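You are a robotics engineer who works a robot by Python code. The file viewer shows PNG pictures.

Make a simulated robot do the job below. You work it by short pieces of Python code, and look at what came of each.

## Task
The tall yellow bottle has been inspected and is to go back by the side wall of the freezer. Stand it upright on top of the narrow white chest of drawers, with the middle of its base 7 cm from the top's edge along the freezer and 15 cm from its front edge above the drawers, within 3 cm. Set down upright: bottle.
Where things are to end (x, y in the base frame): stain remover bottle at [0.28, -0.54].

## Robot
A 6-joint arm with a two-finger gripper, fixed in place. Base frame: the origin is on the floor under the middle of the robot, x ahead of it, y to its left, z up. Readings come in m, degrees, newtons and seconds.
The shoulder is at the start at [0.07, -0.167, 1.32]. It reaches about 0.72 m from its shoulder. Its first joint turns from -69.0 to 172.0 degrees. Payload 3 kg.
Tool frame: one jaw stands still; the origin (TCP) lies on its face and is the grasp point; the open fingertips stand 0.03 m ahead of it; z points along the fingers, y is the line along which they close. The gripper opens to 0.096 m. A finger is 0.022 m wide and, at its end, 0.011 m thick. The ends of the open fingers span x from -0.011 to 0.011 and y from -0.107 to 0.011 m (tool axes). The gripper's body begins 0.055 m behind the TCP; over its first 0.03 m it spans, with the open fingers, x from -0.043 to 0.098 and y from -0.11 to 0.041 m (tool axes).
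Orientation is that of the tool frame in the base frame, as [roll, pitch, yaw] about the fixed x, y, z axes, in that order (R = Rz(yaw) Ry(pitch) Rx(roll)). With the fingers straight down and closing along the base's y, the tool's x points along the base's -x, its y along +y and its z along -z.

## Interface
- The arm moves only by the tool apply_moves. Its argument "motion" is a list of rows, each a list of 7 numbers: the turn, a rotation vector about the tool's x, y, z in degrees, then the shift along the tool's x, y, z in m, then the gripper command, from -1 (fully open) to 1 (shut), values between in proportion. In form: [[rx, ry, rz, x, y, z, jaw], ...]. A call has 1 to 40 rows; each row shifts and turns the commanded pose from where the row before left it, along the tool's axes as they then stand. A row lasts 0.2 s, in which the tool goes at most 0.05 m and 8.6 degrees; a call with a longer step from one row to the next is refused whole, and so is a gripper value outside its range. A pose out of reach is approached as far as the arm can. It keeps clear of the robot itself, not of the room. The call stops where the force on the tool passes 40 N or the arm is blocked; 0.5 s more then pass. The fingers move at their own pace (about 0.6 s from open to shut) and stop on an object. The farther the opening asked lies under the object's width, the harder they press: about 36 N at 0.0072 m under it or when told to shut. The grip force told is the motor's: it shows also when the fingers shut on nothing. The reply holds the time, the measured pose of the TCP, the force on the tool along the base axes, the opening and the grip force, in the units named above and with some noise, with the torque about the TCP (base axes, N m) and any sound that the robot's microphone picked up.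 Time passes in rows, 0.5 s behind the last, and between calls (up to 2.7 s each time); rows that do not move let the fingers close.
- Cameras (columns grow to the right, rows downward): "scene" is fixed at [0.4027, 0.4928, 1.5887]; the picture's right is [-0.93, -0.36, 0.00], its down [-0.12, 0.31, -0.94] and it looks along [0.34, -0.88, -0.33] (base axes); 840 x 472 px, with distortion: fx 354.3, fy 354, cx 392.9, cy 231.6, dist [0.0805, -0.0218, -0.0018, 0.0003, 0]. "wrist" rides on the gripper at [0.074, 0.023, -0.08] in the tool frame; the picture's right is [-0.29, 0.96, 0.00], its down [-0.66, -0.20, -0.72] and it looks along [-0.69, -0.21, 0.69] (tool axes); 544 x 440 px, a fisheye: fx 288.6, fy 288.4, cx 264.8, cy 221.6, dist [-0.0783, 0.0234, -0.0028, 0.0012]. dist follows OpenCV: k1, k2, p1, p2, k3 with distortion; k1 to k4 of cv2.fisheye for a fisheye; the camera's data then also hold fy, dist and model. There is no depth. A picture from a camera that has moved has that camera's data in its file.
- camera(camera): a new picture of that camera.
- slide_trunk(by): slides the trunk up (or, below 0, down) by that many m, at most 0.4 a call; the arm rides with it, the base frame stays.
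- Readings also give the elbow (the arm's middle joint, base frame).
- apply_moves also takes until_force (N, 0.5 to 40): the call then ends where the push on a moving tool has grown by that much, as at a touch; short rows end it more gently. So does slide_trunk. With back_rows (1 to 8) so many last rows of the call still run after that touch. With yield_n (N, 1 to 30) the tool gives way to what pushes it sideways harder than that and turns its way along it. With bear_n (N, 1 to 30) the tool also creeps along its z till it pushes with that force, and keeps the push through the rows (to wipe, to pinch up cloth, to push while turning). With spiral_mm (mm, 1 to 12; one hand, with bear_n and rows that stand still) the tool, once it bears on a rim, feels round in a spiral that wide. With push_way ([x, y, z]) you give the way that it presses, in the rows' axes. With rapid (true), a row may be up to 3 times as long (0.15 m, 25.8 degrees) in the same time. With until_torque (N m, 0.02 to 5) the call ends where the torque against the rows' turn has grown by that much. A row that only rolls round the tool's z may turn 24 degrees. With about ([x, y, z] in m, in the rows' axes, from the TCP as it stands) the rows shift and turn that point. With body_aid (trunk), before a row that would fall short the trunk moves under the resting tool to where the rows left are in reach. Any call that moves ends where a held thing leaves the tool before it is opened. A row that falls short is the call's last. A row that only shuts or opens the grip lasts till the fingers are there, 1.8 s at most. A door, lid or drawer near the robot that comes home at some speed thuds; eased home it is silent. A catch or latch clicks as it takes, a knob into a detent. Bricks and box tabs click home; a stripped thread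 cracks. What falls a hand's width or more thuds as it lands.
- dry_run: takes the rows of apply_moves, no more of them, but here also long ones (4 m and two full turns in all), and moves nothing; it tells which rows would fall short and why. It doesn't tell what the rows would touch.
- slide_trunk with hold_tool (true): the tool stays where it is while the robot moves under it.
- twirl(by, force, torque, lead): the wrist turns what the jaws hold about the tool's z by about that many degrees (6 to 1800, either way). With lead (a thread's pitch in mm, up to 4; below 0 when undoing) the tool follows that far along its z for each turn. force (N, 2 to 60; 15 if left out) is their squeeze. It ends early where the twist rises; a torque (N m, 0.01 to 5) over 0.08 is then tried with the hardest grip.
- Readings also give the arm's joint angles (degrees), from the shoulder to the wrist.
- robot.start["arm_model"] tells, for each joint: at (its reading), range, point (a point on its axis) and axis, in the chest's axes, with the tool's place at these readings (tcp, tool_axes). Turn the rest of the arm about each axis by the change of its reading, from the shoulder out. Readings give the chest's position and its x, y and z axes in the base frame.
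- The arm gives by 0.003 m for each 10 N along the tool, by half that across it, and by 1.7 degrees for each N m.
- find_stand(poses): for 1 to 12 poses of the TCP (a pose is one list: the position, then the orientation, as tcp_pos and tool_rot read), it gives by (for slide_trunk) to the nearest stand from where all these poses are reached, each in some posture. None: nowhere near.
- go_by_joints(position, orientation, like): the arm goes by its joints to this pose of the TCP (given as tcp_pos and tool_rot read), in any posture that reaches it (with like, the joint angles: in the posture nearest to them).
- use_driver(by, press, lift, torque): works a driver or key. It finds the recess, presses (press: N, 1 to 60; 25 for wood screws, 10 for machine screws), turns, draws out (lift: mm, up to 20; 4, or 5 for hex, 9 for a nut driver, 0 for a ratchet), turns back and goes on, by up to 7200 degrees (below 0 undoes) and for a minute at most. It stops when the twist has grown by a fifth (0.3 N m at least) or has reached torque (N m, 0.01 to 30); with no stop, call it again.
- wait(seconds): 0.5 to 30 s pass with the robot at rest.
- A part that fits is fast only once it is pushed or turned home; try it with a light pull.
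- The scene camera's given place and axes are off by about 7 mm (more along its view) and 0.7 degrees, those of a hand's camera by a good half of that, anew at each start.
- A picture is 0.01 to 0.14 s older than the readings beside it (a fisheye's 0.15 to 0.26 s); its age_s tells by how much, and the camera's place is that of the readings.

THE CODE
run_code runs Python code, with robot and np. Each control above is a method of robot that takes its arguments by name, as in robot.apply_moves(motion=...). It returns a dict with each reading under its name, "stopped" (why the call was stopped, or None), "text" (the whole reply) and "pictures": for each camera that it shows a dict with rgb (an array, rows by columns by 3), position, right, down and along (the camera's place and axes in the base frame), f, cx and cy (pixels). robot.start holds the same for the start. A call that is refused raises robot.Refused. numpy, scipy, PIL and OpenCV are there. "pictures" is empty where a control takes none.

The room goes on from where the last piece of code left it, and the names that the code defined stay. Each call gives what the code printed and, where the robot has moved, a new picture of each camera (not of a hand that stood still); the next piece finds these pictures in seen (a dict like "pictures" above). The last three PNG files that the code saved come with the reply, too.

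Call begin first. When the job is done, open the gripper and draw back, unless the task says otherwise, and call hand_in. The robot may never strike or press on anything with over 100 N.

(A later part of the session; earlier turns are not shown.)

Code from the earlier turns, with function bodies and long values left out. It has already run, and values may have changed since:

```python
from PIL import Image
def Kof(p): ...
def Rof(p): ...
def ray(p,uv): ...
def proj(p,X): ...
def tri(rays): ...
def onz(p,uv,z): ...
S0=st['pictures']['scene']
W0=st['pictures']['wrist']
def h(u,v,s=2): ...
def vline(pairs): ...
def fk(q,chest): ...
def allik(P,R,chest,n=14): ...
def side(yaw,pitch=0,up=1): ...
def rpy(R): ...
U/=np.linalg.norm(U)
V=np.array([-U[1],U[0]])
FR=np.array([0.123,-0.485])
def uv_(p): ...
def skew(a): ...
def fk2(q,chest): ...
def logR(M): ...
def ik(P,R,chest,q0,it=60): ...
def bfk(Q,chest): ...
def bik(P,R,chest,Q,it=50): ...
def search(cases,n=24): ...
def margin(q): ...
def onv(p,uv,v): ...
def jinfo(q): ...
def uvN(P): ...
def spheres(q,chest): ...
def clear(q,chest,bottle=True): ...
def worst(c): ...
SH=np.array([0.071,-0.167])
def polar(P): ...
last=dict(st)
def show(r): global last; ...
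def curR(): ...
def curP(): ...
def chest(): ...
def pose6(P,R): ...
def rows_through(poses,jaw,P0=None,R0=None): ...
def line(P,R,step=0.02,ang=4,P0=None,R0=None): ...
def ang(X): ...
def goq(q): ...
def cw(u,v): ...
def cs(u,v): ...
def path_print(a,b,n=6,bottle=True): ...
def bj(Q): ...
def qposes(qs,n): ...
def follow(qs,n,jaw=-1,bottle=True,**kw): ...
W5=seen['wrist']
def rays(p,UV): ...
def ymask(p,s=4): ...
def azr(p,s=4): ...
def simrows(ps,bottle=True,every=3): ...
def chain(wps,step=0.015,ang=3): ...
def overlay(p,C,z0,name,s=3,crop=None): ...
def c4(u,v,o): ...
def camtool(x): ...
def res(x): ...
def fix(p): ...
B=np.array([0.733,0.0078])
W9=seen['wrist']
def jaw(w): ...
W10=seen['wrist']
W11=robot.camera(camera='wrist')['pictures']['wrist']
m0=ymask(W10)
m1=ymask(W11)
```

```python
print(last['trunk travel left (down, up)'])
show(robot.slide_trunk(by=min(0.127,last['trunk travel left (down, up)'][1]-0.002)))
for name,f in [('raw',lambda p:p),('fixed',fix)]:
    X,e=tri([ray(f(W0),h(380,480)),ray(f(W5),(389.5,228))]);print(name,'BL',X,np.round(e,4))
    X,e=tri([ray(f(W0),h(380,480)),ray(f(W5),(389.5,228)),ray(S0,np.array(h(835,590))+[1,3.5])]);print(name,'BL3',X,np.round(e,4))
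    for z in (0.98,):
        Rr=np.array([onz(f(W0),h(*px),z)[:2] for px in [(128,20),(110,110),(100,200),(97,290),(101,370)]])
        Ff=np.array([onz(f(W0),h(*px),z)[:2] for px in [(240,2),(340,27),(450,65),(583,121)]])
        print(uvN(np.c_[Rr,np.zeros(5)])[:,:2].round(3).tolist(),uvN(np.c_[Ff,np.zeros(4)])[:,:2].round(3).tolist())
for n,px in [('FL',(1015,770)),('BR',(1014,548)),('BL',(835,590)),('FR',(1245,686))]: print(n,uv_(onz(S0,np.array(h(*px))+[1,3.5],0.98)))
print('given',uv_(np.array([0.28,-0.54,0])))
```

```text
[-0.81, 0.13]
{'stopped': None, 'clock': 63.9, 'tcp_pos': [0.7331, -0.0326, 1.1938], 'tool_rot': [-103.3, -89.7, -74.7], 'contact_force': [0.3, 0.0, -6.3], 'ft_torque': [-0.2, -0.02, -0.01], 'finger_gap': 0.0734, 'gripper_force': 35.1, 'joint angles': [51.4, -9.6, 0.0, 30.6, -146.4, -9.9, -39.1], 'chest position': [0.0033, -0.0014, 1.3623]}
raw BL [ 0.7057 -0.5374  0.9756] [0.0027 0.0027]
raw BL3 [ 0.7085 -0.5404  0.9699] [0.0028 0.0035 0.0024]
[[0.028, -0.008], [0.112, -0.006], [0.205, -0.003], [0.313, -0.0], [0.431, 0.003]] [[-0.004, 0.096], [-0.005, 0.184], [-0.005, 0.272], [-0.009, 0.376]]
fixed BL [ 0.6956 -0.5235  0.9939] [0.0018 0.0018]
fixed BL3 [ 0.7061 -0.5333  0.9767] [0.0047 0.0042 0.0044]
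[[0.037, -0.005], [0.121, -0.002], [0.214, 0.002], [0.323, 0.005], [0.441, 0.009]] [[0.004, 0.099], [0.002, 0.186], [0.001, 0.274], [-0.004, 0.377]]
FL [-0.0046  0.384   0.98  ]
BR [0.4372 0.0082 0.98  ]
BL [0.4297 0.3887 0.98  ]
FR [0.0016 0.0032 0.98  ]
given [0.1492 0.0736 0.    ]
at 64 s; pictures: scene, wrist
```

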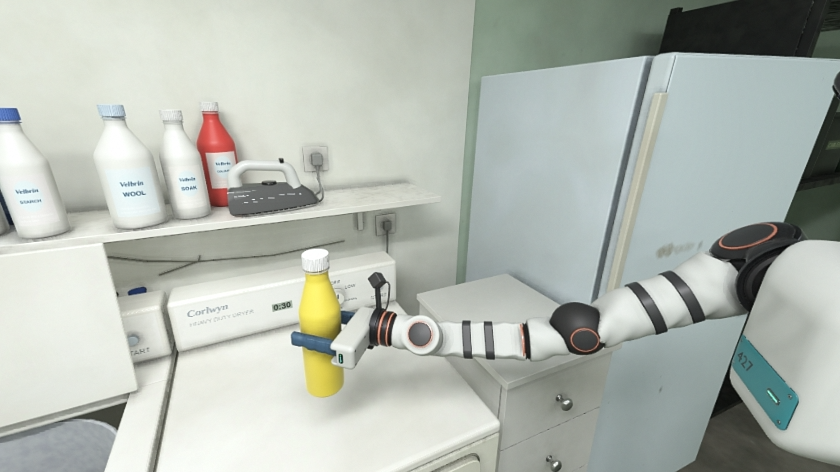

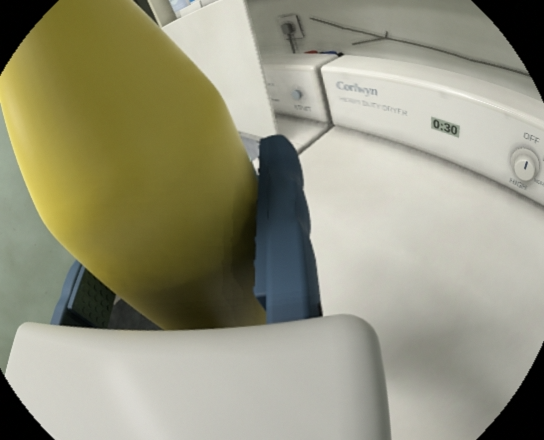

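```python
G=np.array([0.280,-0.540]);OFF=0.0375
def arc(Pb,yawb,n):
    Pa=curP();z=curR()[:,2];yawa=np.degrees(np.arctan2(z[1],z[0]));(a0,r0),(a1,r1)=polar(Pa),polar(Pb);out=[]
    for t in np.arange(1,n+1)/n:
        s=0.5*t+0.5*(3*t*t-2*t**3);a=np.radians(a0+(a1-a0)*s);r=r0+(r1-r0)*s
        out.append((np.r_[SH+r*np.array([np.cos(a),np.sin(a)]),Pa[2]+(Pb[2]-Pa[2])*s],side(yawa+(yawb-yawa)*s)))
    return out
YP=-93
Pb=np.r_[G,1.15]+side(YP)[:,1]*OFF
ps=arc(Pb,YP,40);simrows(ps,False,4)
print(robot.dry_run(motion=rows_through(ps,1))['text'])
```

```text
3 [ 0.725 -0.092  1.191] [  45.   -7.    0.   39. -125.  -11.  -59.] 0.0 -0.02 ('chest', (0.131, 'elbow'))
7 [ 0.706 -0.169  1.187] [  39.   -4.    0.   48. -104.  -15.  -79.] 0.0 -0.022 ('chest', (0.109, 'elbow'))
11 [ 0.671 -0.255  1.182] [ 32.   2.   0.  59. -87. -22. -91.] 0.0 -0.029 ('chest', (0.088, 'fore'))
15 [ 0.62  -0.339  1.177] [ 24.   9.   0.  69. -76. -31. -96.] 0.0 -0.039 ('chest', (0.074, 'fore'))
19 [ 0.555 -0.412  1.172] [ 15.  18.   0.  78. -69. -42. -95.] 0.0 -0.053 ('chest', (0.068, 'fore'))
23 [ 0.481 -0.469  1.166] [  4.  27.   0.  86. -62. -56. -91.] 0.0 -0.07 ('chest', (0.066, 'fore'))
27 [ 0.406 -0.507  1.161] [ -7.  37.   0.  94. -55. -71. -85.] 0.0 -0.076 ('chest', (0.063, 'fore'))
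31 [ 0.338 -0.528  1.157] [-20.  46.   0. 100. -47. -86. -77.] 0.0 -0.057 ('chest', (0.059, 'fore'))
35 [ 0.282 -0.537  1.153] [ -32.   55.    0.  105.  -37. -100.  -67.] 0.0 -0.034 ('chest', (0.059, 'fore'))
39 [ 0.243 -0.538  1.15 ] [ -43.   65.    0.  110.  -25. -111.  -55.] 0.0 -0.013 ('freezer', (0.043, 'finger'))
every row is in reach
at 64 s; pictures: scene, wrist
```

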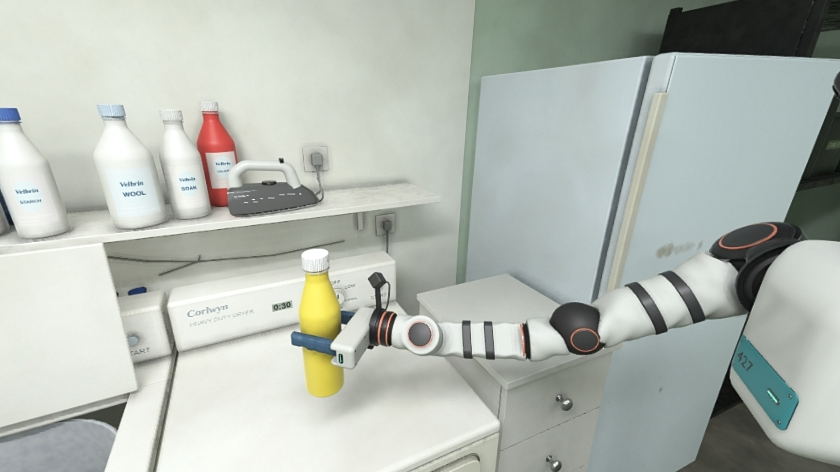

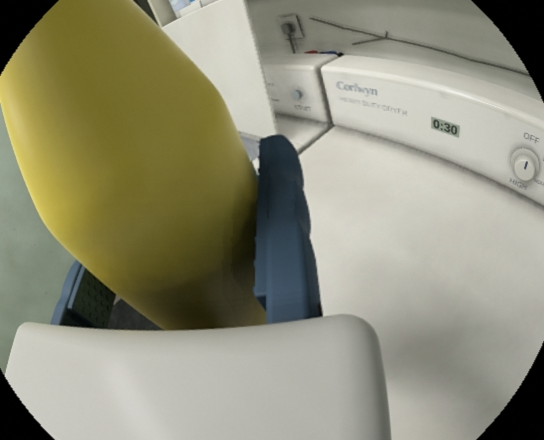

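```python
show(robot.apply_moves(motion=rows_through(ps[:29],1)))
print(uv_(curP()-curR()[:,1]*OFF),curR()[:,0])
```

```text
{'stopped': None, 'clock': 70.2, 'tcp_pos': [0.3859, -0.5153, 1.1635], 'tool_rot': [167.0, -89.7, -58.3], 'contact_force': [-0.1, 0.4, -6.8], 'ft_torque': [-0.08, 0.22, 0.0], 'finger_gap': 0.0734, 'gripper_force': 35.2, 'joint angles': [-10.5, 39.3, 0.0, 95.7, -52.7, -74.8, -83.9], 'chest position': [0.0011, -0.0046, 1.3614]}
["joints allow a turn about the tool's z of: [250.0, -90.0]"]
[0.222  0.2003 1.1635] [ 0.0028 -0.0045  1.    ]
at 70 s; pictures: scene, wrist
```

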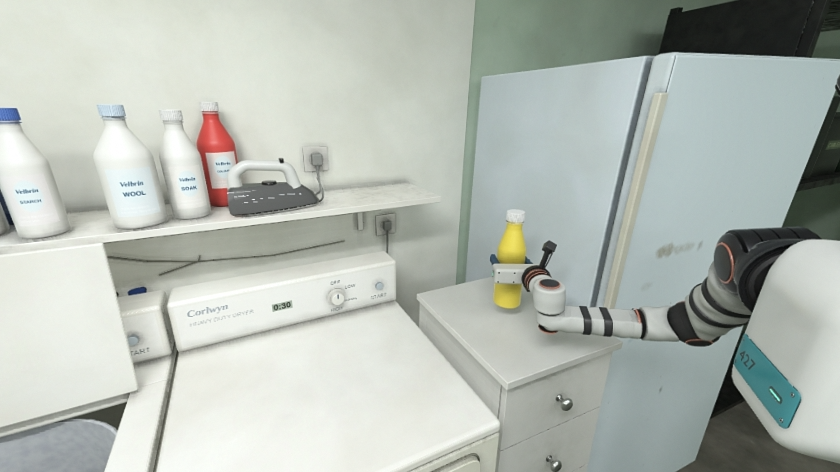

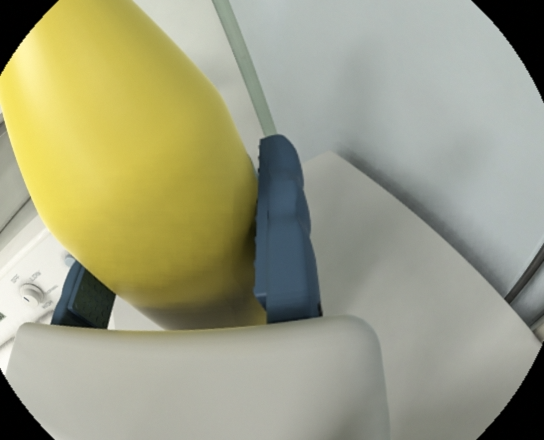

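```python
W12=seen['wrist']
for name,f in [('raw',lambda p:p),('fixed',fix)]:
    X,e=tri([ray(f(W0),h(101,372)),ray(f(W12),(331,151.5))]);print(name,'BR',uv_(X),np.round(e,4))
    for z in (0.975,0.985):
        print(z,[uv_(onz(f(W12),px,z))[:2].round(3).tolist() for px in [(331,151.5),(400,199),(460,253),(505,301),(540,343)]])
Pb=np.r_[G,1.138]+side(YP)[:,1]*OFF
ps=arc(Pb,YP,24);simrows(ps,False,4)
print(robot.dry_run(motion=rows_through(ps,1))['text'])
Image.fromarray(W12['rgb']).crop((290,120,544,400)).resize((1016,1120),Image.BICUBIC).save('a.png')
```

```text
raw BR [-0.1162  0.3192  1.4267] [0.0013 0.0013]
0.975 [[0.455, -0.011], [0.305, -0.016], [0.196, -0.013], [0.116, -0.011], [0.048, -0.01]]
0.985 [[0.442, -0.003], [0.298, -0.008], [0.194, -0.006], [0.116, -0.004], [0.051, -0.003]]
fixed BR [0.0368 0.2355 1.3053] [0.0003 0.0003]
0.975 [[0.45, -0.006], [0.304, -0.012], [0.197, -0.011], [0.117, -0.01], [0.05, -0.009]]
0.985 [[0.437, 0.001], [0.297, -0.005], [0.194, -0.004], [0.118, -0.002], [0.053, -0.002]]
3 [ 0.368 -0.521  1.16 ] [-13.  41.   0.  97. -51. -78. -82.] 0.0 -0.069 ('chest', (0.059, 'fore'))
7 [ 0.343 -0.528  1.156] [-18.  44.   0.  98. -49. -84. -78.] 0.0 -0.062 ('chest', (0.055, 'fore'))
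11 [ 0.313 -0.533  1.151] [-23.  47.   0. 100. -46. -90. -74.] 0.0 -0.055 ('chest', (0.051, 'fore'))
15 [ 0.284 -0.537  1.146] [-28.  50.   0. 102. -42. -96. -70.] 0.0 -0.047 ('chest', (0.047, 'fore'))
19 [ 0.259 -0.538  1.141] [ -33.   52.    0.  104.  -39. -101.  -66.] 0.0 -0.041 ('chest', (0.044, 'fore'))
23 [ 0.243 -0.538  1.138] [ -36.   53.    0.  105.  -36. -105.  -63.] 0.0 -0.037 ('freezer', (0.043, 'finger'))
every row is in reach
at 70 s; pictures: scene, wrist, a.png
```

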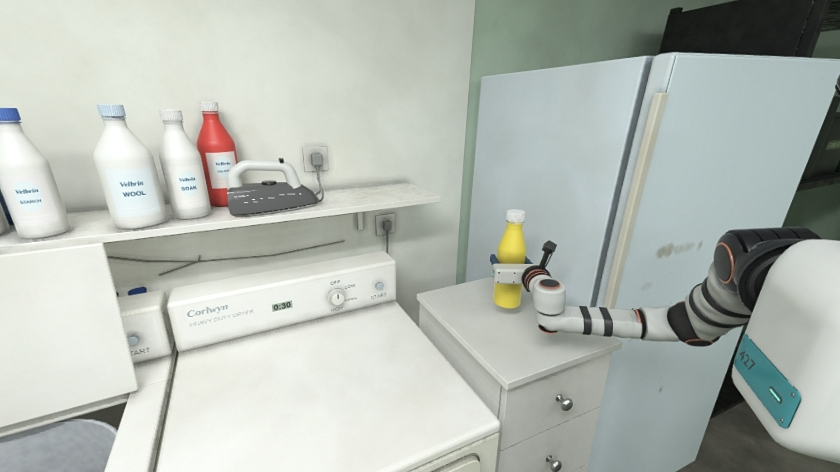

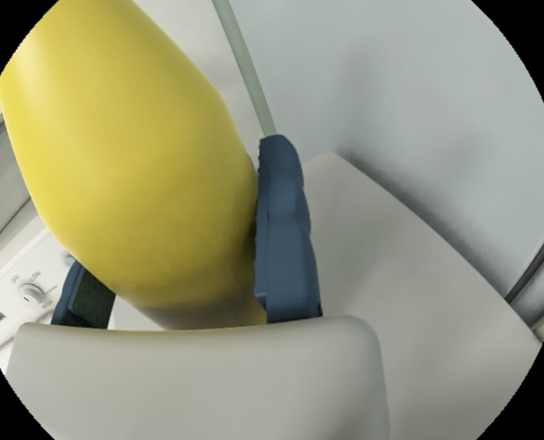

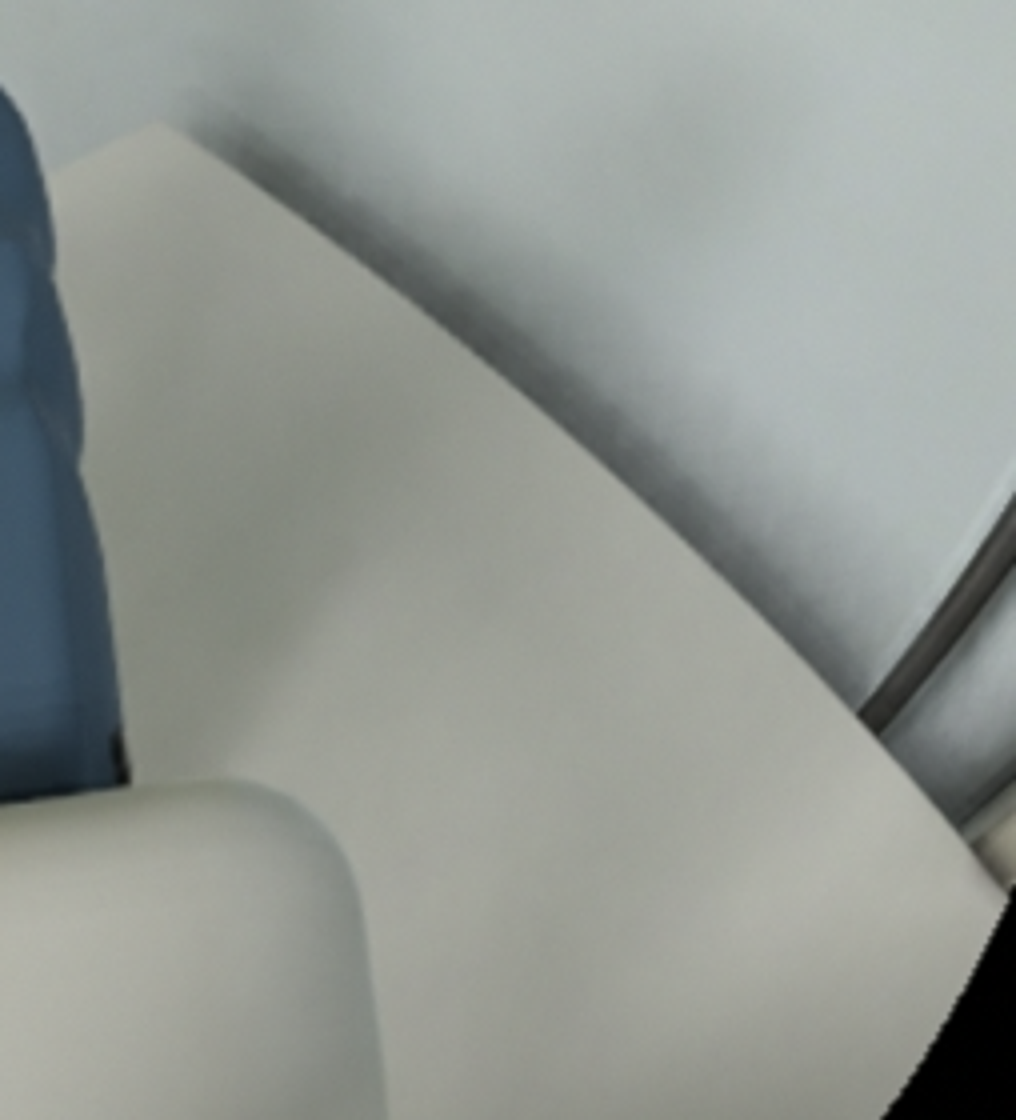

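```python
Pb=np.r_[G,1.141]+side(YP)[:,1]*OFF
ps=arc(Pb,YP,30)
show(robot.apply_moves(motion=rows_through(ps,1),until_force=4))
print(uv_(curP()-curR()[:,1]*OFF),curP()-curR()[:,1]*OFF,curR()[:,0],uv_(np.array(last['elbow'])))
```

```text
{'stopped': None, 'clock': 77.2, 'tcp_pos': [0.2425, -0.5389, 1.139], 'tool_rot': [-55.6, -89.4, 142.5], 'contact_force': [0.2, -1.6, -6.7], 'ft_torque': [-0.01, 0.2, -0.07], 'finger_gap': 0.0734, 'gripper_force': 34.4, 'joint angles': [-35.7, 53.9, 0.0, 105.2, -36.1, -105.3, -62.8], 'chest position': [-0.0007, -0.0038, 1.3621]}
["joints allow a turn about the tool's z of: [230.0, -110.0]"]
[0.1498 0.0729 1.1393] [ 0.2799 -0.5409  1.1393] [-0.0083  0.0064  0.9999] [-0.1578 -0.0125  1.2121]
at 77 s; pictures: scene, wrist
```

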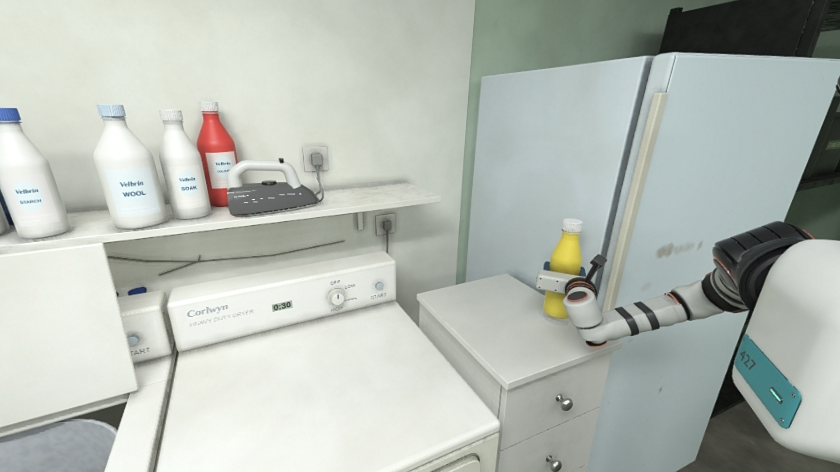

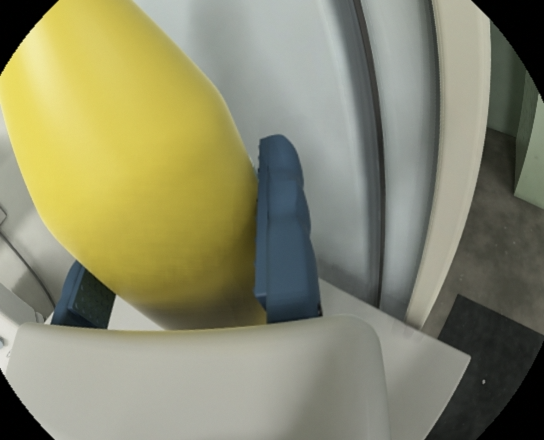

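```python
W13=seen['wrist']
for name,f in [('raw',lambda p:p),('fixed',fix)]:
    for z in (0.98,0.99):
        print(name,z,[uv_(onz(f(W13),px,z))[:2].round(3).tolist() for px in [(322,279),(400,320),(471,357),(447,402),(422,438)]])
    X,e=tri([ray(f(W13),(471,357)),ray(S0,np.array(h(1245,686))+[1.5,4])]);print(uv_(X),np.round(e,4))
Pd=curP()-[0,0,0.02];R=side(YP)
ps=chain([(Pd,R),(Pd+0.008*R[:,1],R),(Pd+0.008*R[:,1]-0.10*R[:,2],R)],step=0.008);simrows(ps,False,3)
print(robot.dry_run(motion=rows_through(ps,1))['text'])
```

```text
raw 0.98 [[0.161, -0.004], [0.075, -0.004], [-0.002, -0.002], [-0.002, 0.04], [-0.0, 0.074]]
raw 0.99 [[0.157, -0.0], [0.074, 0.0], [-0.0, 0.002], [0.001, 0.042], [0.002, 0.075]]
[-0.0006 -0.0003  0.9793] [0.0027 0.0027]
fixed 0.98 [[0.161, -0.003], [0.076, -0.003], [-0.0, -0.002], [0.0, 0.04], [0.002, 0.074]]
fixed 0.99 [[0.156, 0.001], [0.075, 0.001], [0.002, 0.003], [0.003, 0.043], [0.004, 0.075]]
[ 0.0006 -0.0008  0.9782] [0.0018 0.0018]
2 [ 0.242 -0.539  1.119] [ -32.   48.    0.  101.  -42. -101.  -65.] 0.0 -0.052 ('chest', (0.027, 'fore'))
5 [ 0.235 -0.531  1.119] [ -34.   47.    0.  103.  -42. -102.  -64.] 0.0 -0.051 ('chest', (0.03, 'fore'))
8 [ 0.236 -0.508  1.119] [ -32.   41.    0.  105.  -49. -102.  -69.] 0.0 -0.062 ('chest', (0.034, 'fore'))
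11 [ 0.237 -0.485  1.119] [ -30.   35.    0.  106.  -55. -102.  -74.] 0.0 -0.073 ('chest', (0.039, 'fore'))
14 [ 0.239 -0.462  1.119] [ -28.   29.    0.  107.  -62. -101.  -77.] 0.0 -0.085 ('chest', (0.047, 'fore'))
17 [ 0.24  -0.439  1.119] [ -26.   22.    0.  108.  -68. -100.  -81.] 0.0 -0.097 ('chest', (0.056, 'fore'))
every row is in reach
at 77 s; pictures: scene, wrist
```

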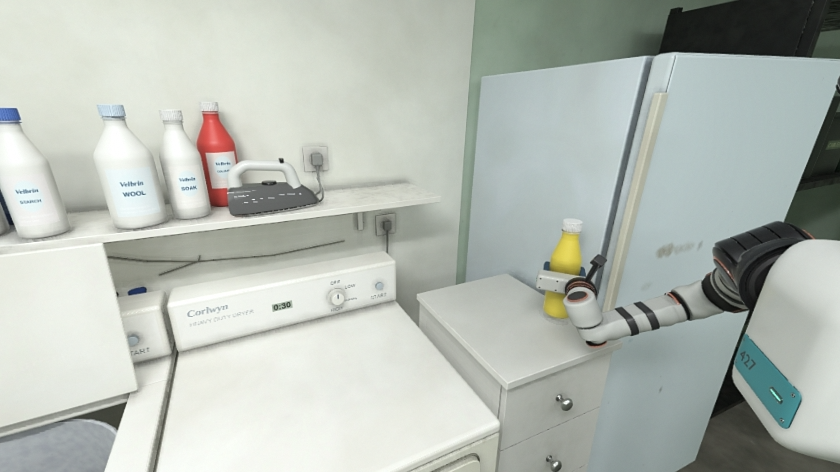

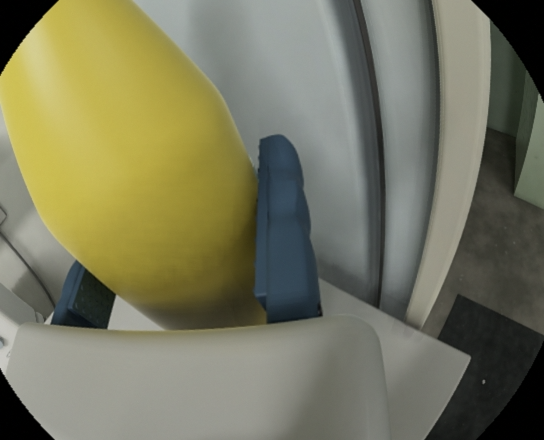

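```python
G2=FR+0.150*U+0.070*V;print(G2)
R=side(YP);Pt=np.r_[G2,1.132]+R[:,1]*OFF
ps=chain([(Pt,R),(Pt-[0,0,0.03],R)],step=0.0015)
print(len(ps))
show(robot.apply_moves(motion=rows_through(ps,1),until_force=4))
show(robot.wait(seconds=1.0))
print(uv_(curP()-curR()[:,1]*OFF),curR()[:,0])
```

```text
[ 0.278  -0.5431]
27
{'stopped': "stopped in row 17: the force on the tool changed by as much as was asked; the commanded pose now lies on the row's line, as far along as the tool got", 'clock': 81.1, 'tcp_pos': [0.2417, -0.5408, 1.1204], 'tool_rot': [-111.3, -89.8, -161.4], 'contact_force': [-0.4, 0.1, -4.4], 'ft_torque': [-0.02, 0.12, -0.02], 'finger_gap': 0.0734, 'gripper_force': 34.7, 'joint angles': [-33.3, 48.5, 0.0, 101.1, -40.8, -100.9, -63.7], 'chest position': [-0.0007, -0.0036, 1.362]}
["joints allow a turn about the tool's z of: [230.0, -100.0]", "stopped in row 17: the force on the tool changed by as much as was asked; the commanded pose now lies on the row's line, as far along as the tool got"]
{'stopped': None, 'clock': 82.1, 'tcp_pos': [0.2418, -0.5407, 1.1205], 'tool_rot': [-111.4, -89.9, -161.4], 'contact_force': [0.5, 0.7, -4.3], 'ft_torque': [0.01, 0.17, 0.02], 'finger_gap': 0.0734, 'gripper_force': 34.9, 'joint angles': [-33.2, 48.5, 0.0, 101.1, -40.9, -100.9, -63.8], 'chest position': [-0.0006, -0.0036, 1.3621]}
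['mean force: [0.17, 0.08, -5.12]']
[0.1505 0.0713 1.1206] [-0.0017 -0.0006  1.    ]
at 82 s; pictures: scene, wrist
```

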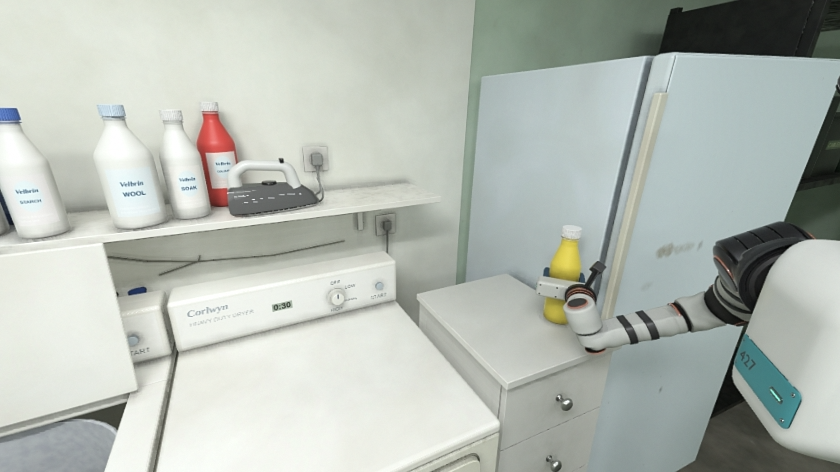

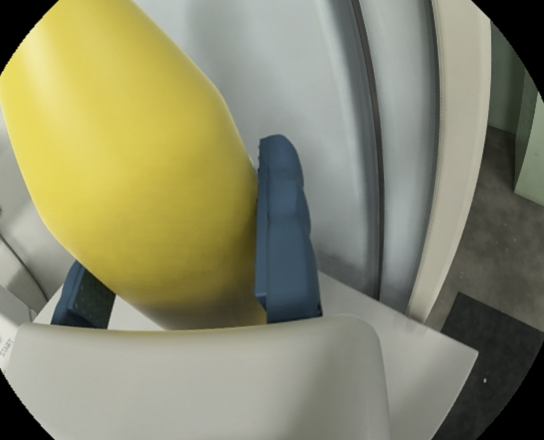

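```python
for i in range(6):
    r=robot.apply_moves(motion=[[0,0,0,-0.0006,0,0,1]]+[[0,0,0,0,0,0,1]]*4);last=r
    print(r['tcp_pos'],r.get('mean force'),r['ft_torque'],r['stopped'])
    if r['mean force'][2]>-1.2: break
```

```text
[0.2425, -0.5407, 1.1213] [-0.19, 0.03, -4.41] [0.03, 0.08, 0.03] None
[0.2424, -0.5407, 1.1212] [-0.62, -0.36, -0.91] [0.04, 0.05, -0.08] None
at 85 s; pictures: scene, wrist
```

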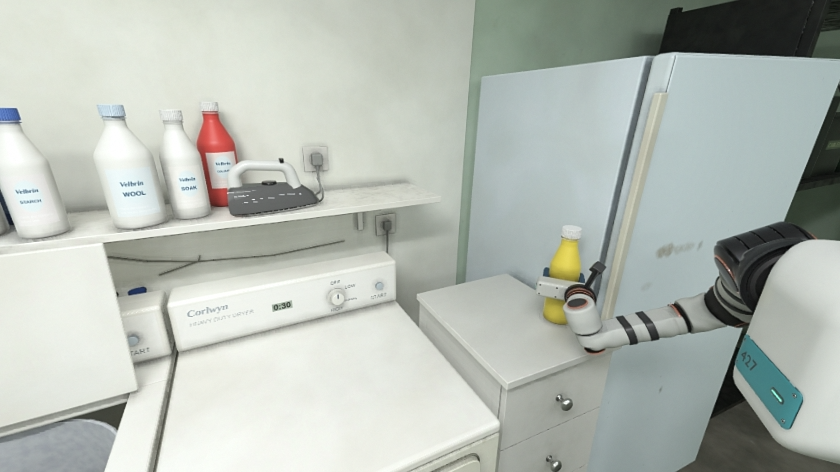

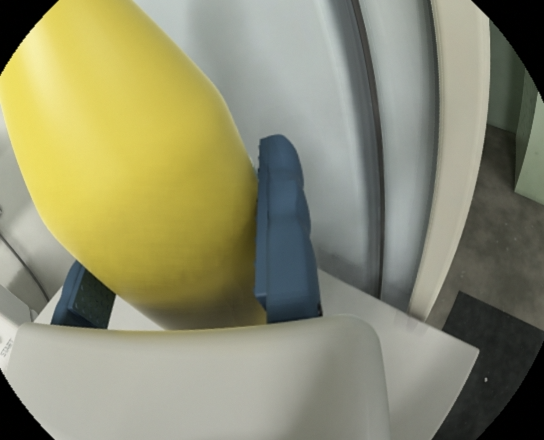

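```python
show(robot.apply_moves(motion=[[0,0,0,0,0,0,jaw(w)] for w in (0.066,0.070,0.074,0.078,0.083,0.089,0.096,0.096)]))
show(robot.apply_moves(motion=[[0,0,0,0,0.002,0,-1]]*4+[[0,0,0,0,0,0,-1]]*3))
p=fix(robot.camera(camera='wrist')['pictures']['wrist']);a0,a1=azr(p);c=(a0+a1)/2;dist=0.0387/np.sin((a1-a0)/2)
C=p['position'][:2]+dist*np.array([np.cos(c),np.sin(c)]);print(C,curR().T@(np.r_[C,curP()[2]]-curP()))
```

```text
{'stopped': None, 'clock': 88.2, 'tcp_pos': [0.2426, -0.5406, 1.1218], 'tool_rot': [-138.7, -89.6, -133.9], 'contact_force': [0.7, 0.6, -0.6], 'ft_torque': [0.01, 0.0, 0.0], 'finger_gap': 0.0953, 'gripper_force': 0.0, 'joint angles': [-33.0, 48.5, 0.0, 101.1, -40.8, -100.7, -63.9], 'chest position': [0.0004, -0.0032, 1.362]}
['mean force: [-0.13, 0.07, -1.21]', "joints allow a turn about the tool's z of: [230.0, -100.0]"]
{'stopped': None, 'clock': 89.7, 'tcp_pos': [0.234, -0.5391, 1.1195], 'tool_rot': [125.8, -89.8, -38.6], 'contact_force': [-0.3, 0.4, 0.4], 'ft_torque': [-0.02, -0.04, -0.01], 'finger_gap': 0.0953, 'gripper_force': 0.0, 'joint angles': [-35.7, 49.7, 0.0, 102.2, -39.7, -101.7, -62.2], 'chest position': [0.0005, -0.0032, 1.362]}
['mean force: [-0.17, 0.28, -0.13]', "joints allow a turn about the tool's z of: [230.0, -110.0]"]
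[ 0.2837 -0.5438] [ 0.0001 -0.0499  0.0022]
at 90 s; pictures: scene, wrist
```

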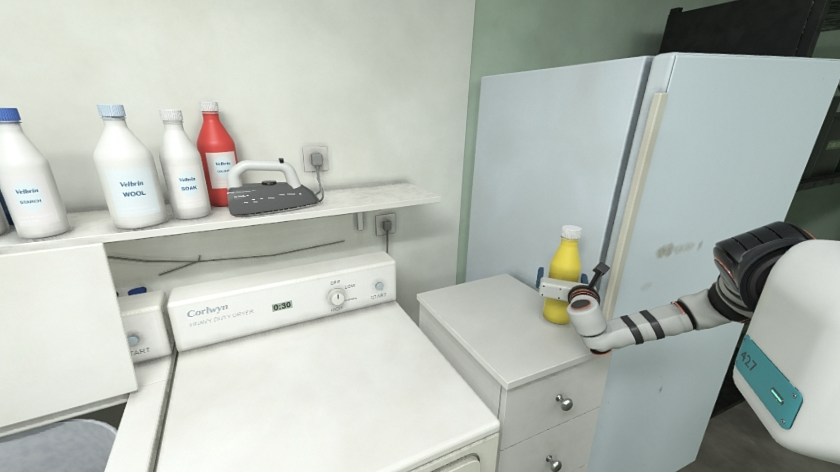

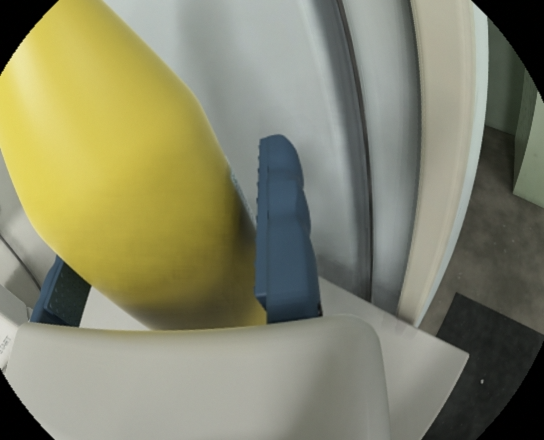

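```python
rows=[[0,0,0,0.0005,-0.00015,-0.005,-1]]*14+[[0,0,0,0.001,0,-0.008,-1]]*8
d=robot.dry_run(motion=rows)['text'];print(d)
if 'every row' in d: show(robot.apply_moves(motion=rows,until_force=3))
print(worst(clear(np.array(last['joint angles']),chest(),False)))
```

```text
every row is in reach
{'stopped': None, 'clock': 95.6, 'tcp_pos': [0.2426, -0.4061, 1.1344], 'tool_rot': [127.2, -89.7, -40.0], 'contact_force': [0.0, -0.4, 0.3], 'ft_torque': [0.0, 0.02, 0.02], 'finger_gap': 0.0953, 'gripper_force': 0.1, 'joint angles': [-24.6, 14.2, 0.0, 112.2, -76.6, -98.0, -87.1], 'chest position': [-0.0016, -0.0022, 1.3622]}
["joints allow a turn about the tool's z of: [260.0, -80.0]"]
('chest', (0.079, 'fore'))
at 96 s; pictures: scene, wrist
```

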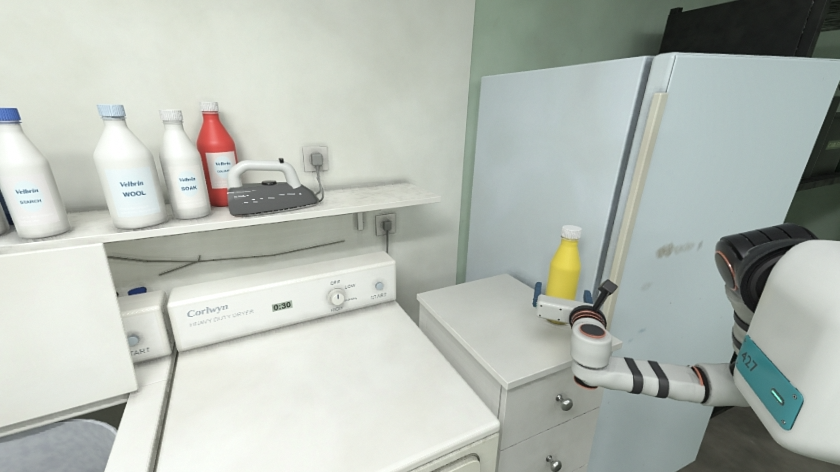

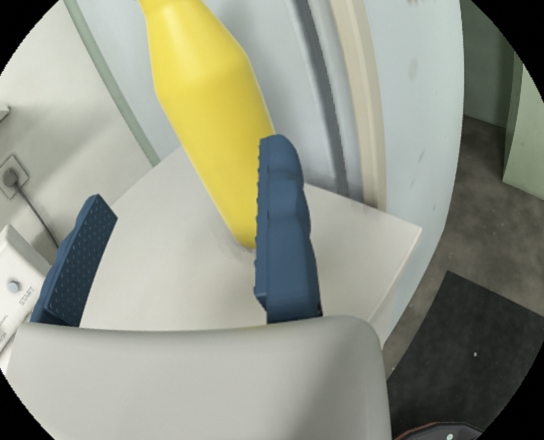

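```python
W14=seen['wrist'];B=np.array([0.281,-0.543])
ps=chain([([0.37,-0.345,1.18],side(-80))],step=0.01);simrows(ps,True,4)
rows=rows_through(ps,-1);d=robot.dry_run(motion=rows)['text'];print(d)
if 'every row' in d: show(robot.apply_moves(motion=rows))
show(robot.wait(seconds=2))
W15=robot.camera(camera='wrist')['pictures']['wrist'];S15=robot.camera(camera='scene')['pictures']['scene']
overlay(fix(W14),G2,0.982,'a.png',2);overlay(fix(W15),G2,0.982,'b.png',2)
Image.fromarray(S15['rgb']).crop((400,200,660,410)).resize((1040,840),Image.BICUBIC).save('c.png')
```

```text
3 [ 0.277 -0.39   1.147] [-18.   9.   0. 111. -82. -93. -93.] 0.0 -0.111 ('chest', (0.082, 'fore'))
7 [ 0.311 -0.374  1.159] [-12.   4.   0. 109. -86. -87. -97.] 0.0 -0.108 ('chest', (0.086, 'fore'))
11 [ 0.345 -0.357  1.171] [  -7.   -1.    0.  106.  -89.  -83. -100.] 0.0 -0.105 ('chest', (0.093, 'fore'))
14 [ 0.37  -0.345  1.18 ] [  -2.   -4.    0.  104.  -91.  -79. -102.] 0.0 -0.102 ('chest', (0.099, 'fore'))
every row is in reach
{'stopped': None, 'clock': 99.0, 'tcp_pos': [0.3696, -0.3451, 1.1782], 'tool_rot': [-1.5, -89.9, 101.6], 'contact_force': [-0.4, 0.8, 0.1], 'ft_torque': [-0.03, 0.0, -0.02], 'finger_gap': 0.0953, 'gripper_force': 0.1, 'joint angles': [-2.7, -3.3, 0.0, 103.9, -91.5, -79.4, -101.3], 'chest position': [0.0002, -0.0014, 1.3611]}
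["joints allow a turn about the tool's z of: [270.0, -70.0]"]
{'stopped': None, 'clock': 101.0, 'tcp_pos': [0.3687, -0.3447, 1.18], 'tool_rot': [-11.2, -89.8, 111.2], 'contact_force': [-0.9, 1.1, -0.2], 'ft_torque': [0.01, -0.01, 0.0], 'finger_gap': 0.0953, 'gripper_force': 0.0, 'joint angles': [-2.6, -3.3, 0.0, 104.0, -91.5, -79.4, -101.5], 'chest position': [0.0, -0.0015, 1.3611]}
['mean force: [0.11, -0.15, -0.13]']
at 101 s; pictures: scene, wrist, a.png, b.png, c.png
```

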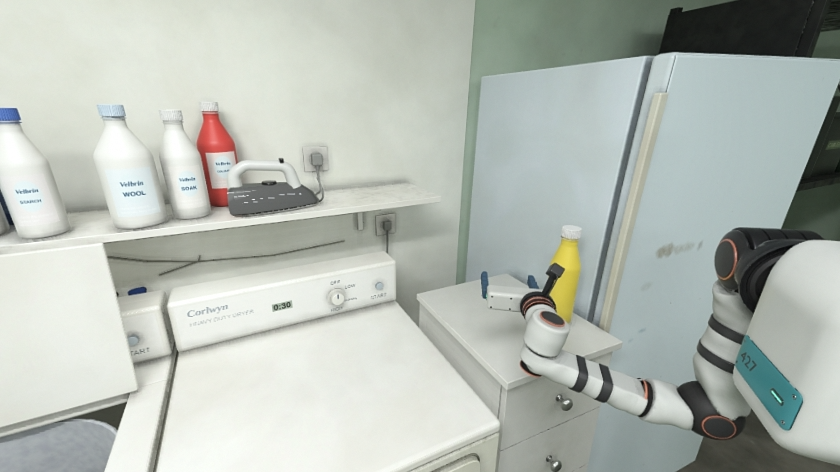

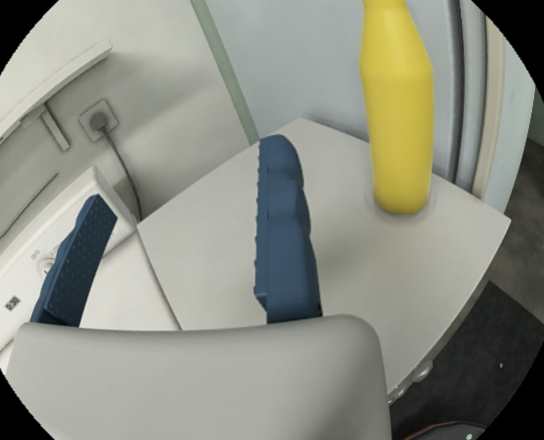

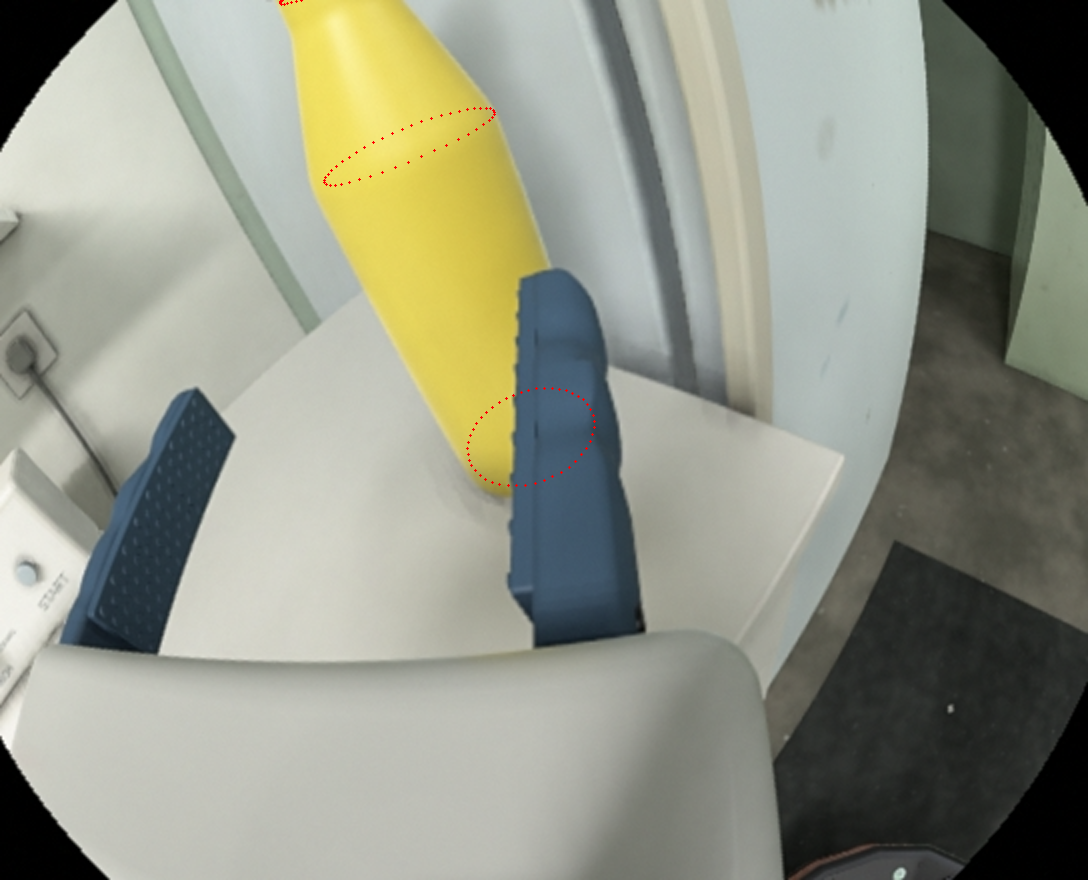

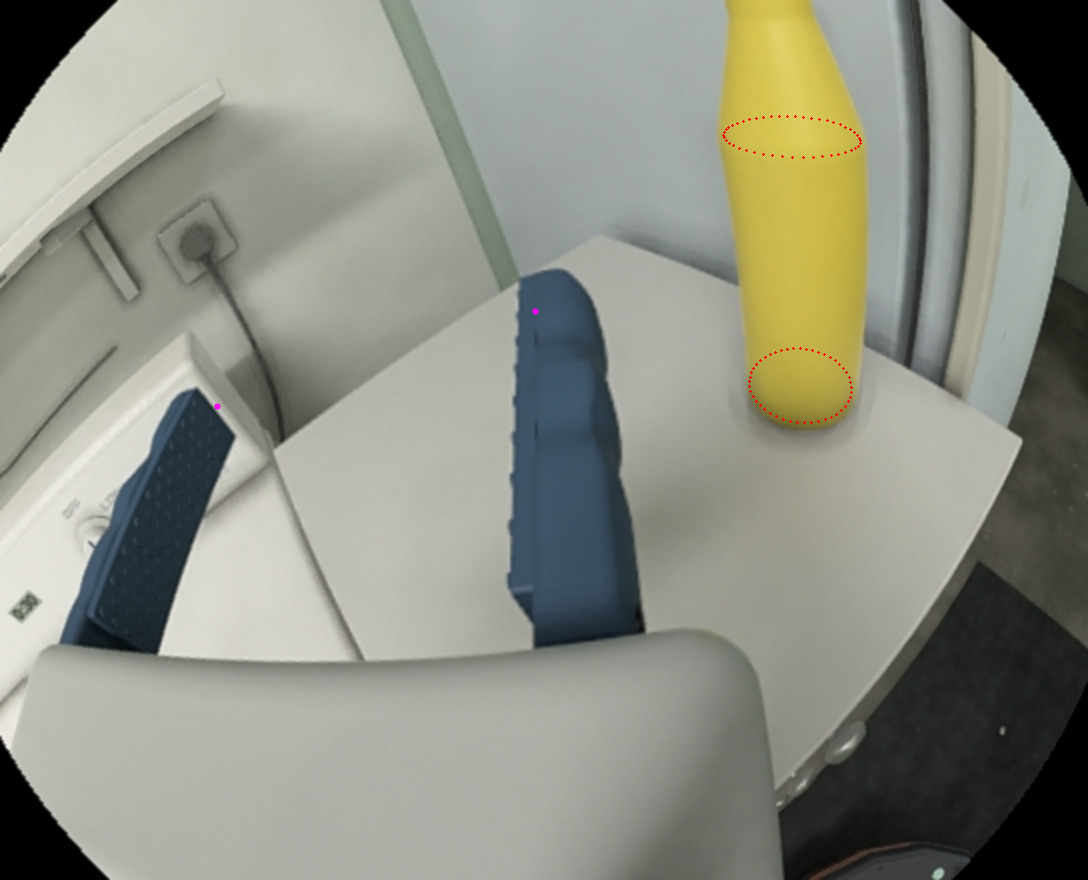

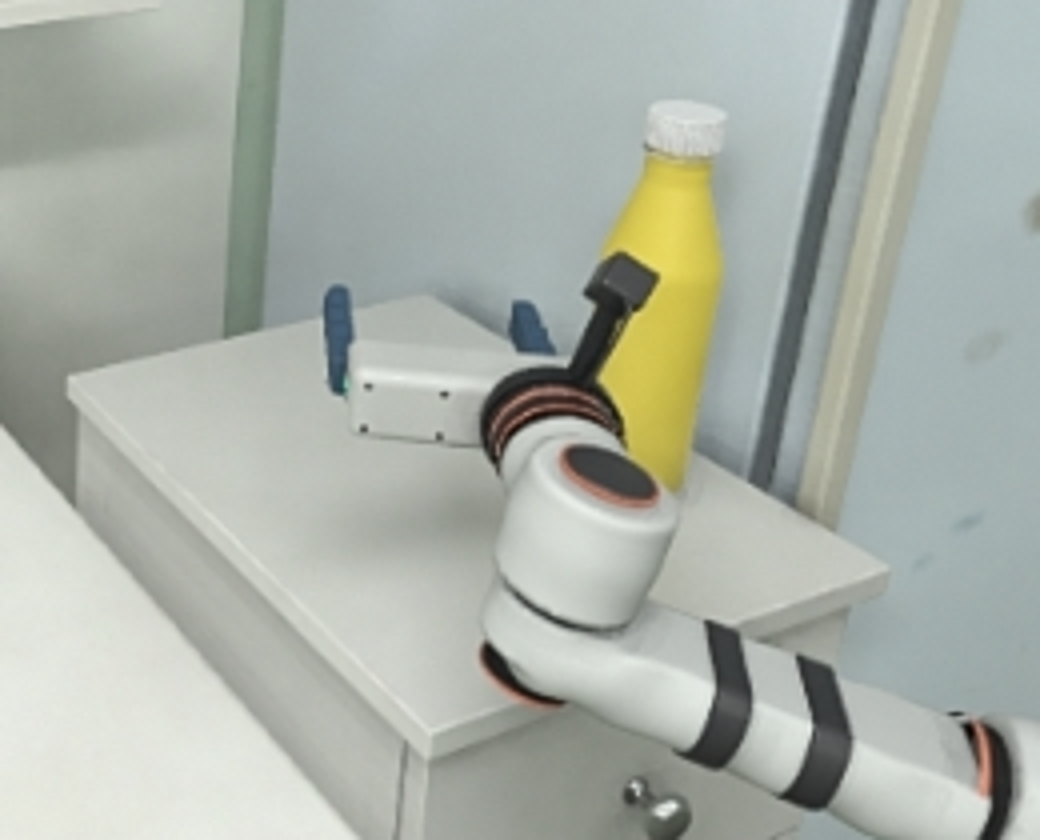

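```python
p=fix(W15);a0,a1=azr(p);c=(a0+a1)/2
A=[];b=[]
for pp,cc in ((p,c),(fix(W14),np.mean(azr(fix(W14))))):
    nn=np.array([-np.sin(cc),np.cos(cc)]);A.append(nn);b.append(nn@pp['position'][:2])
C=np.linalg.solve(A,b);print('base middle',C)
def dline(px):
    Pn=np.array([onz(p,h(*x),0.982)[:2] for x in px]);m=Pn.mean(0);n=np.linalg.svd(Pn-m)[2][1];return abs(n@(C-m))
print('from freezer edge',dline([(601,236),(735,285),(905,367),(1021,439)]),'from front edge',dline([(1021,439),(975,540),(900,650),(780,785)]))
```

```text
base middle [ 0.2792 -0.5371]
from freezer edge 0.08182477099236367 from front edge 0.14755107610019486
at 101 s; pictures: none, as the robot has not moved
```

Request:
hand_in()

```text
Handed in.
```

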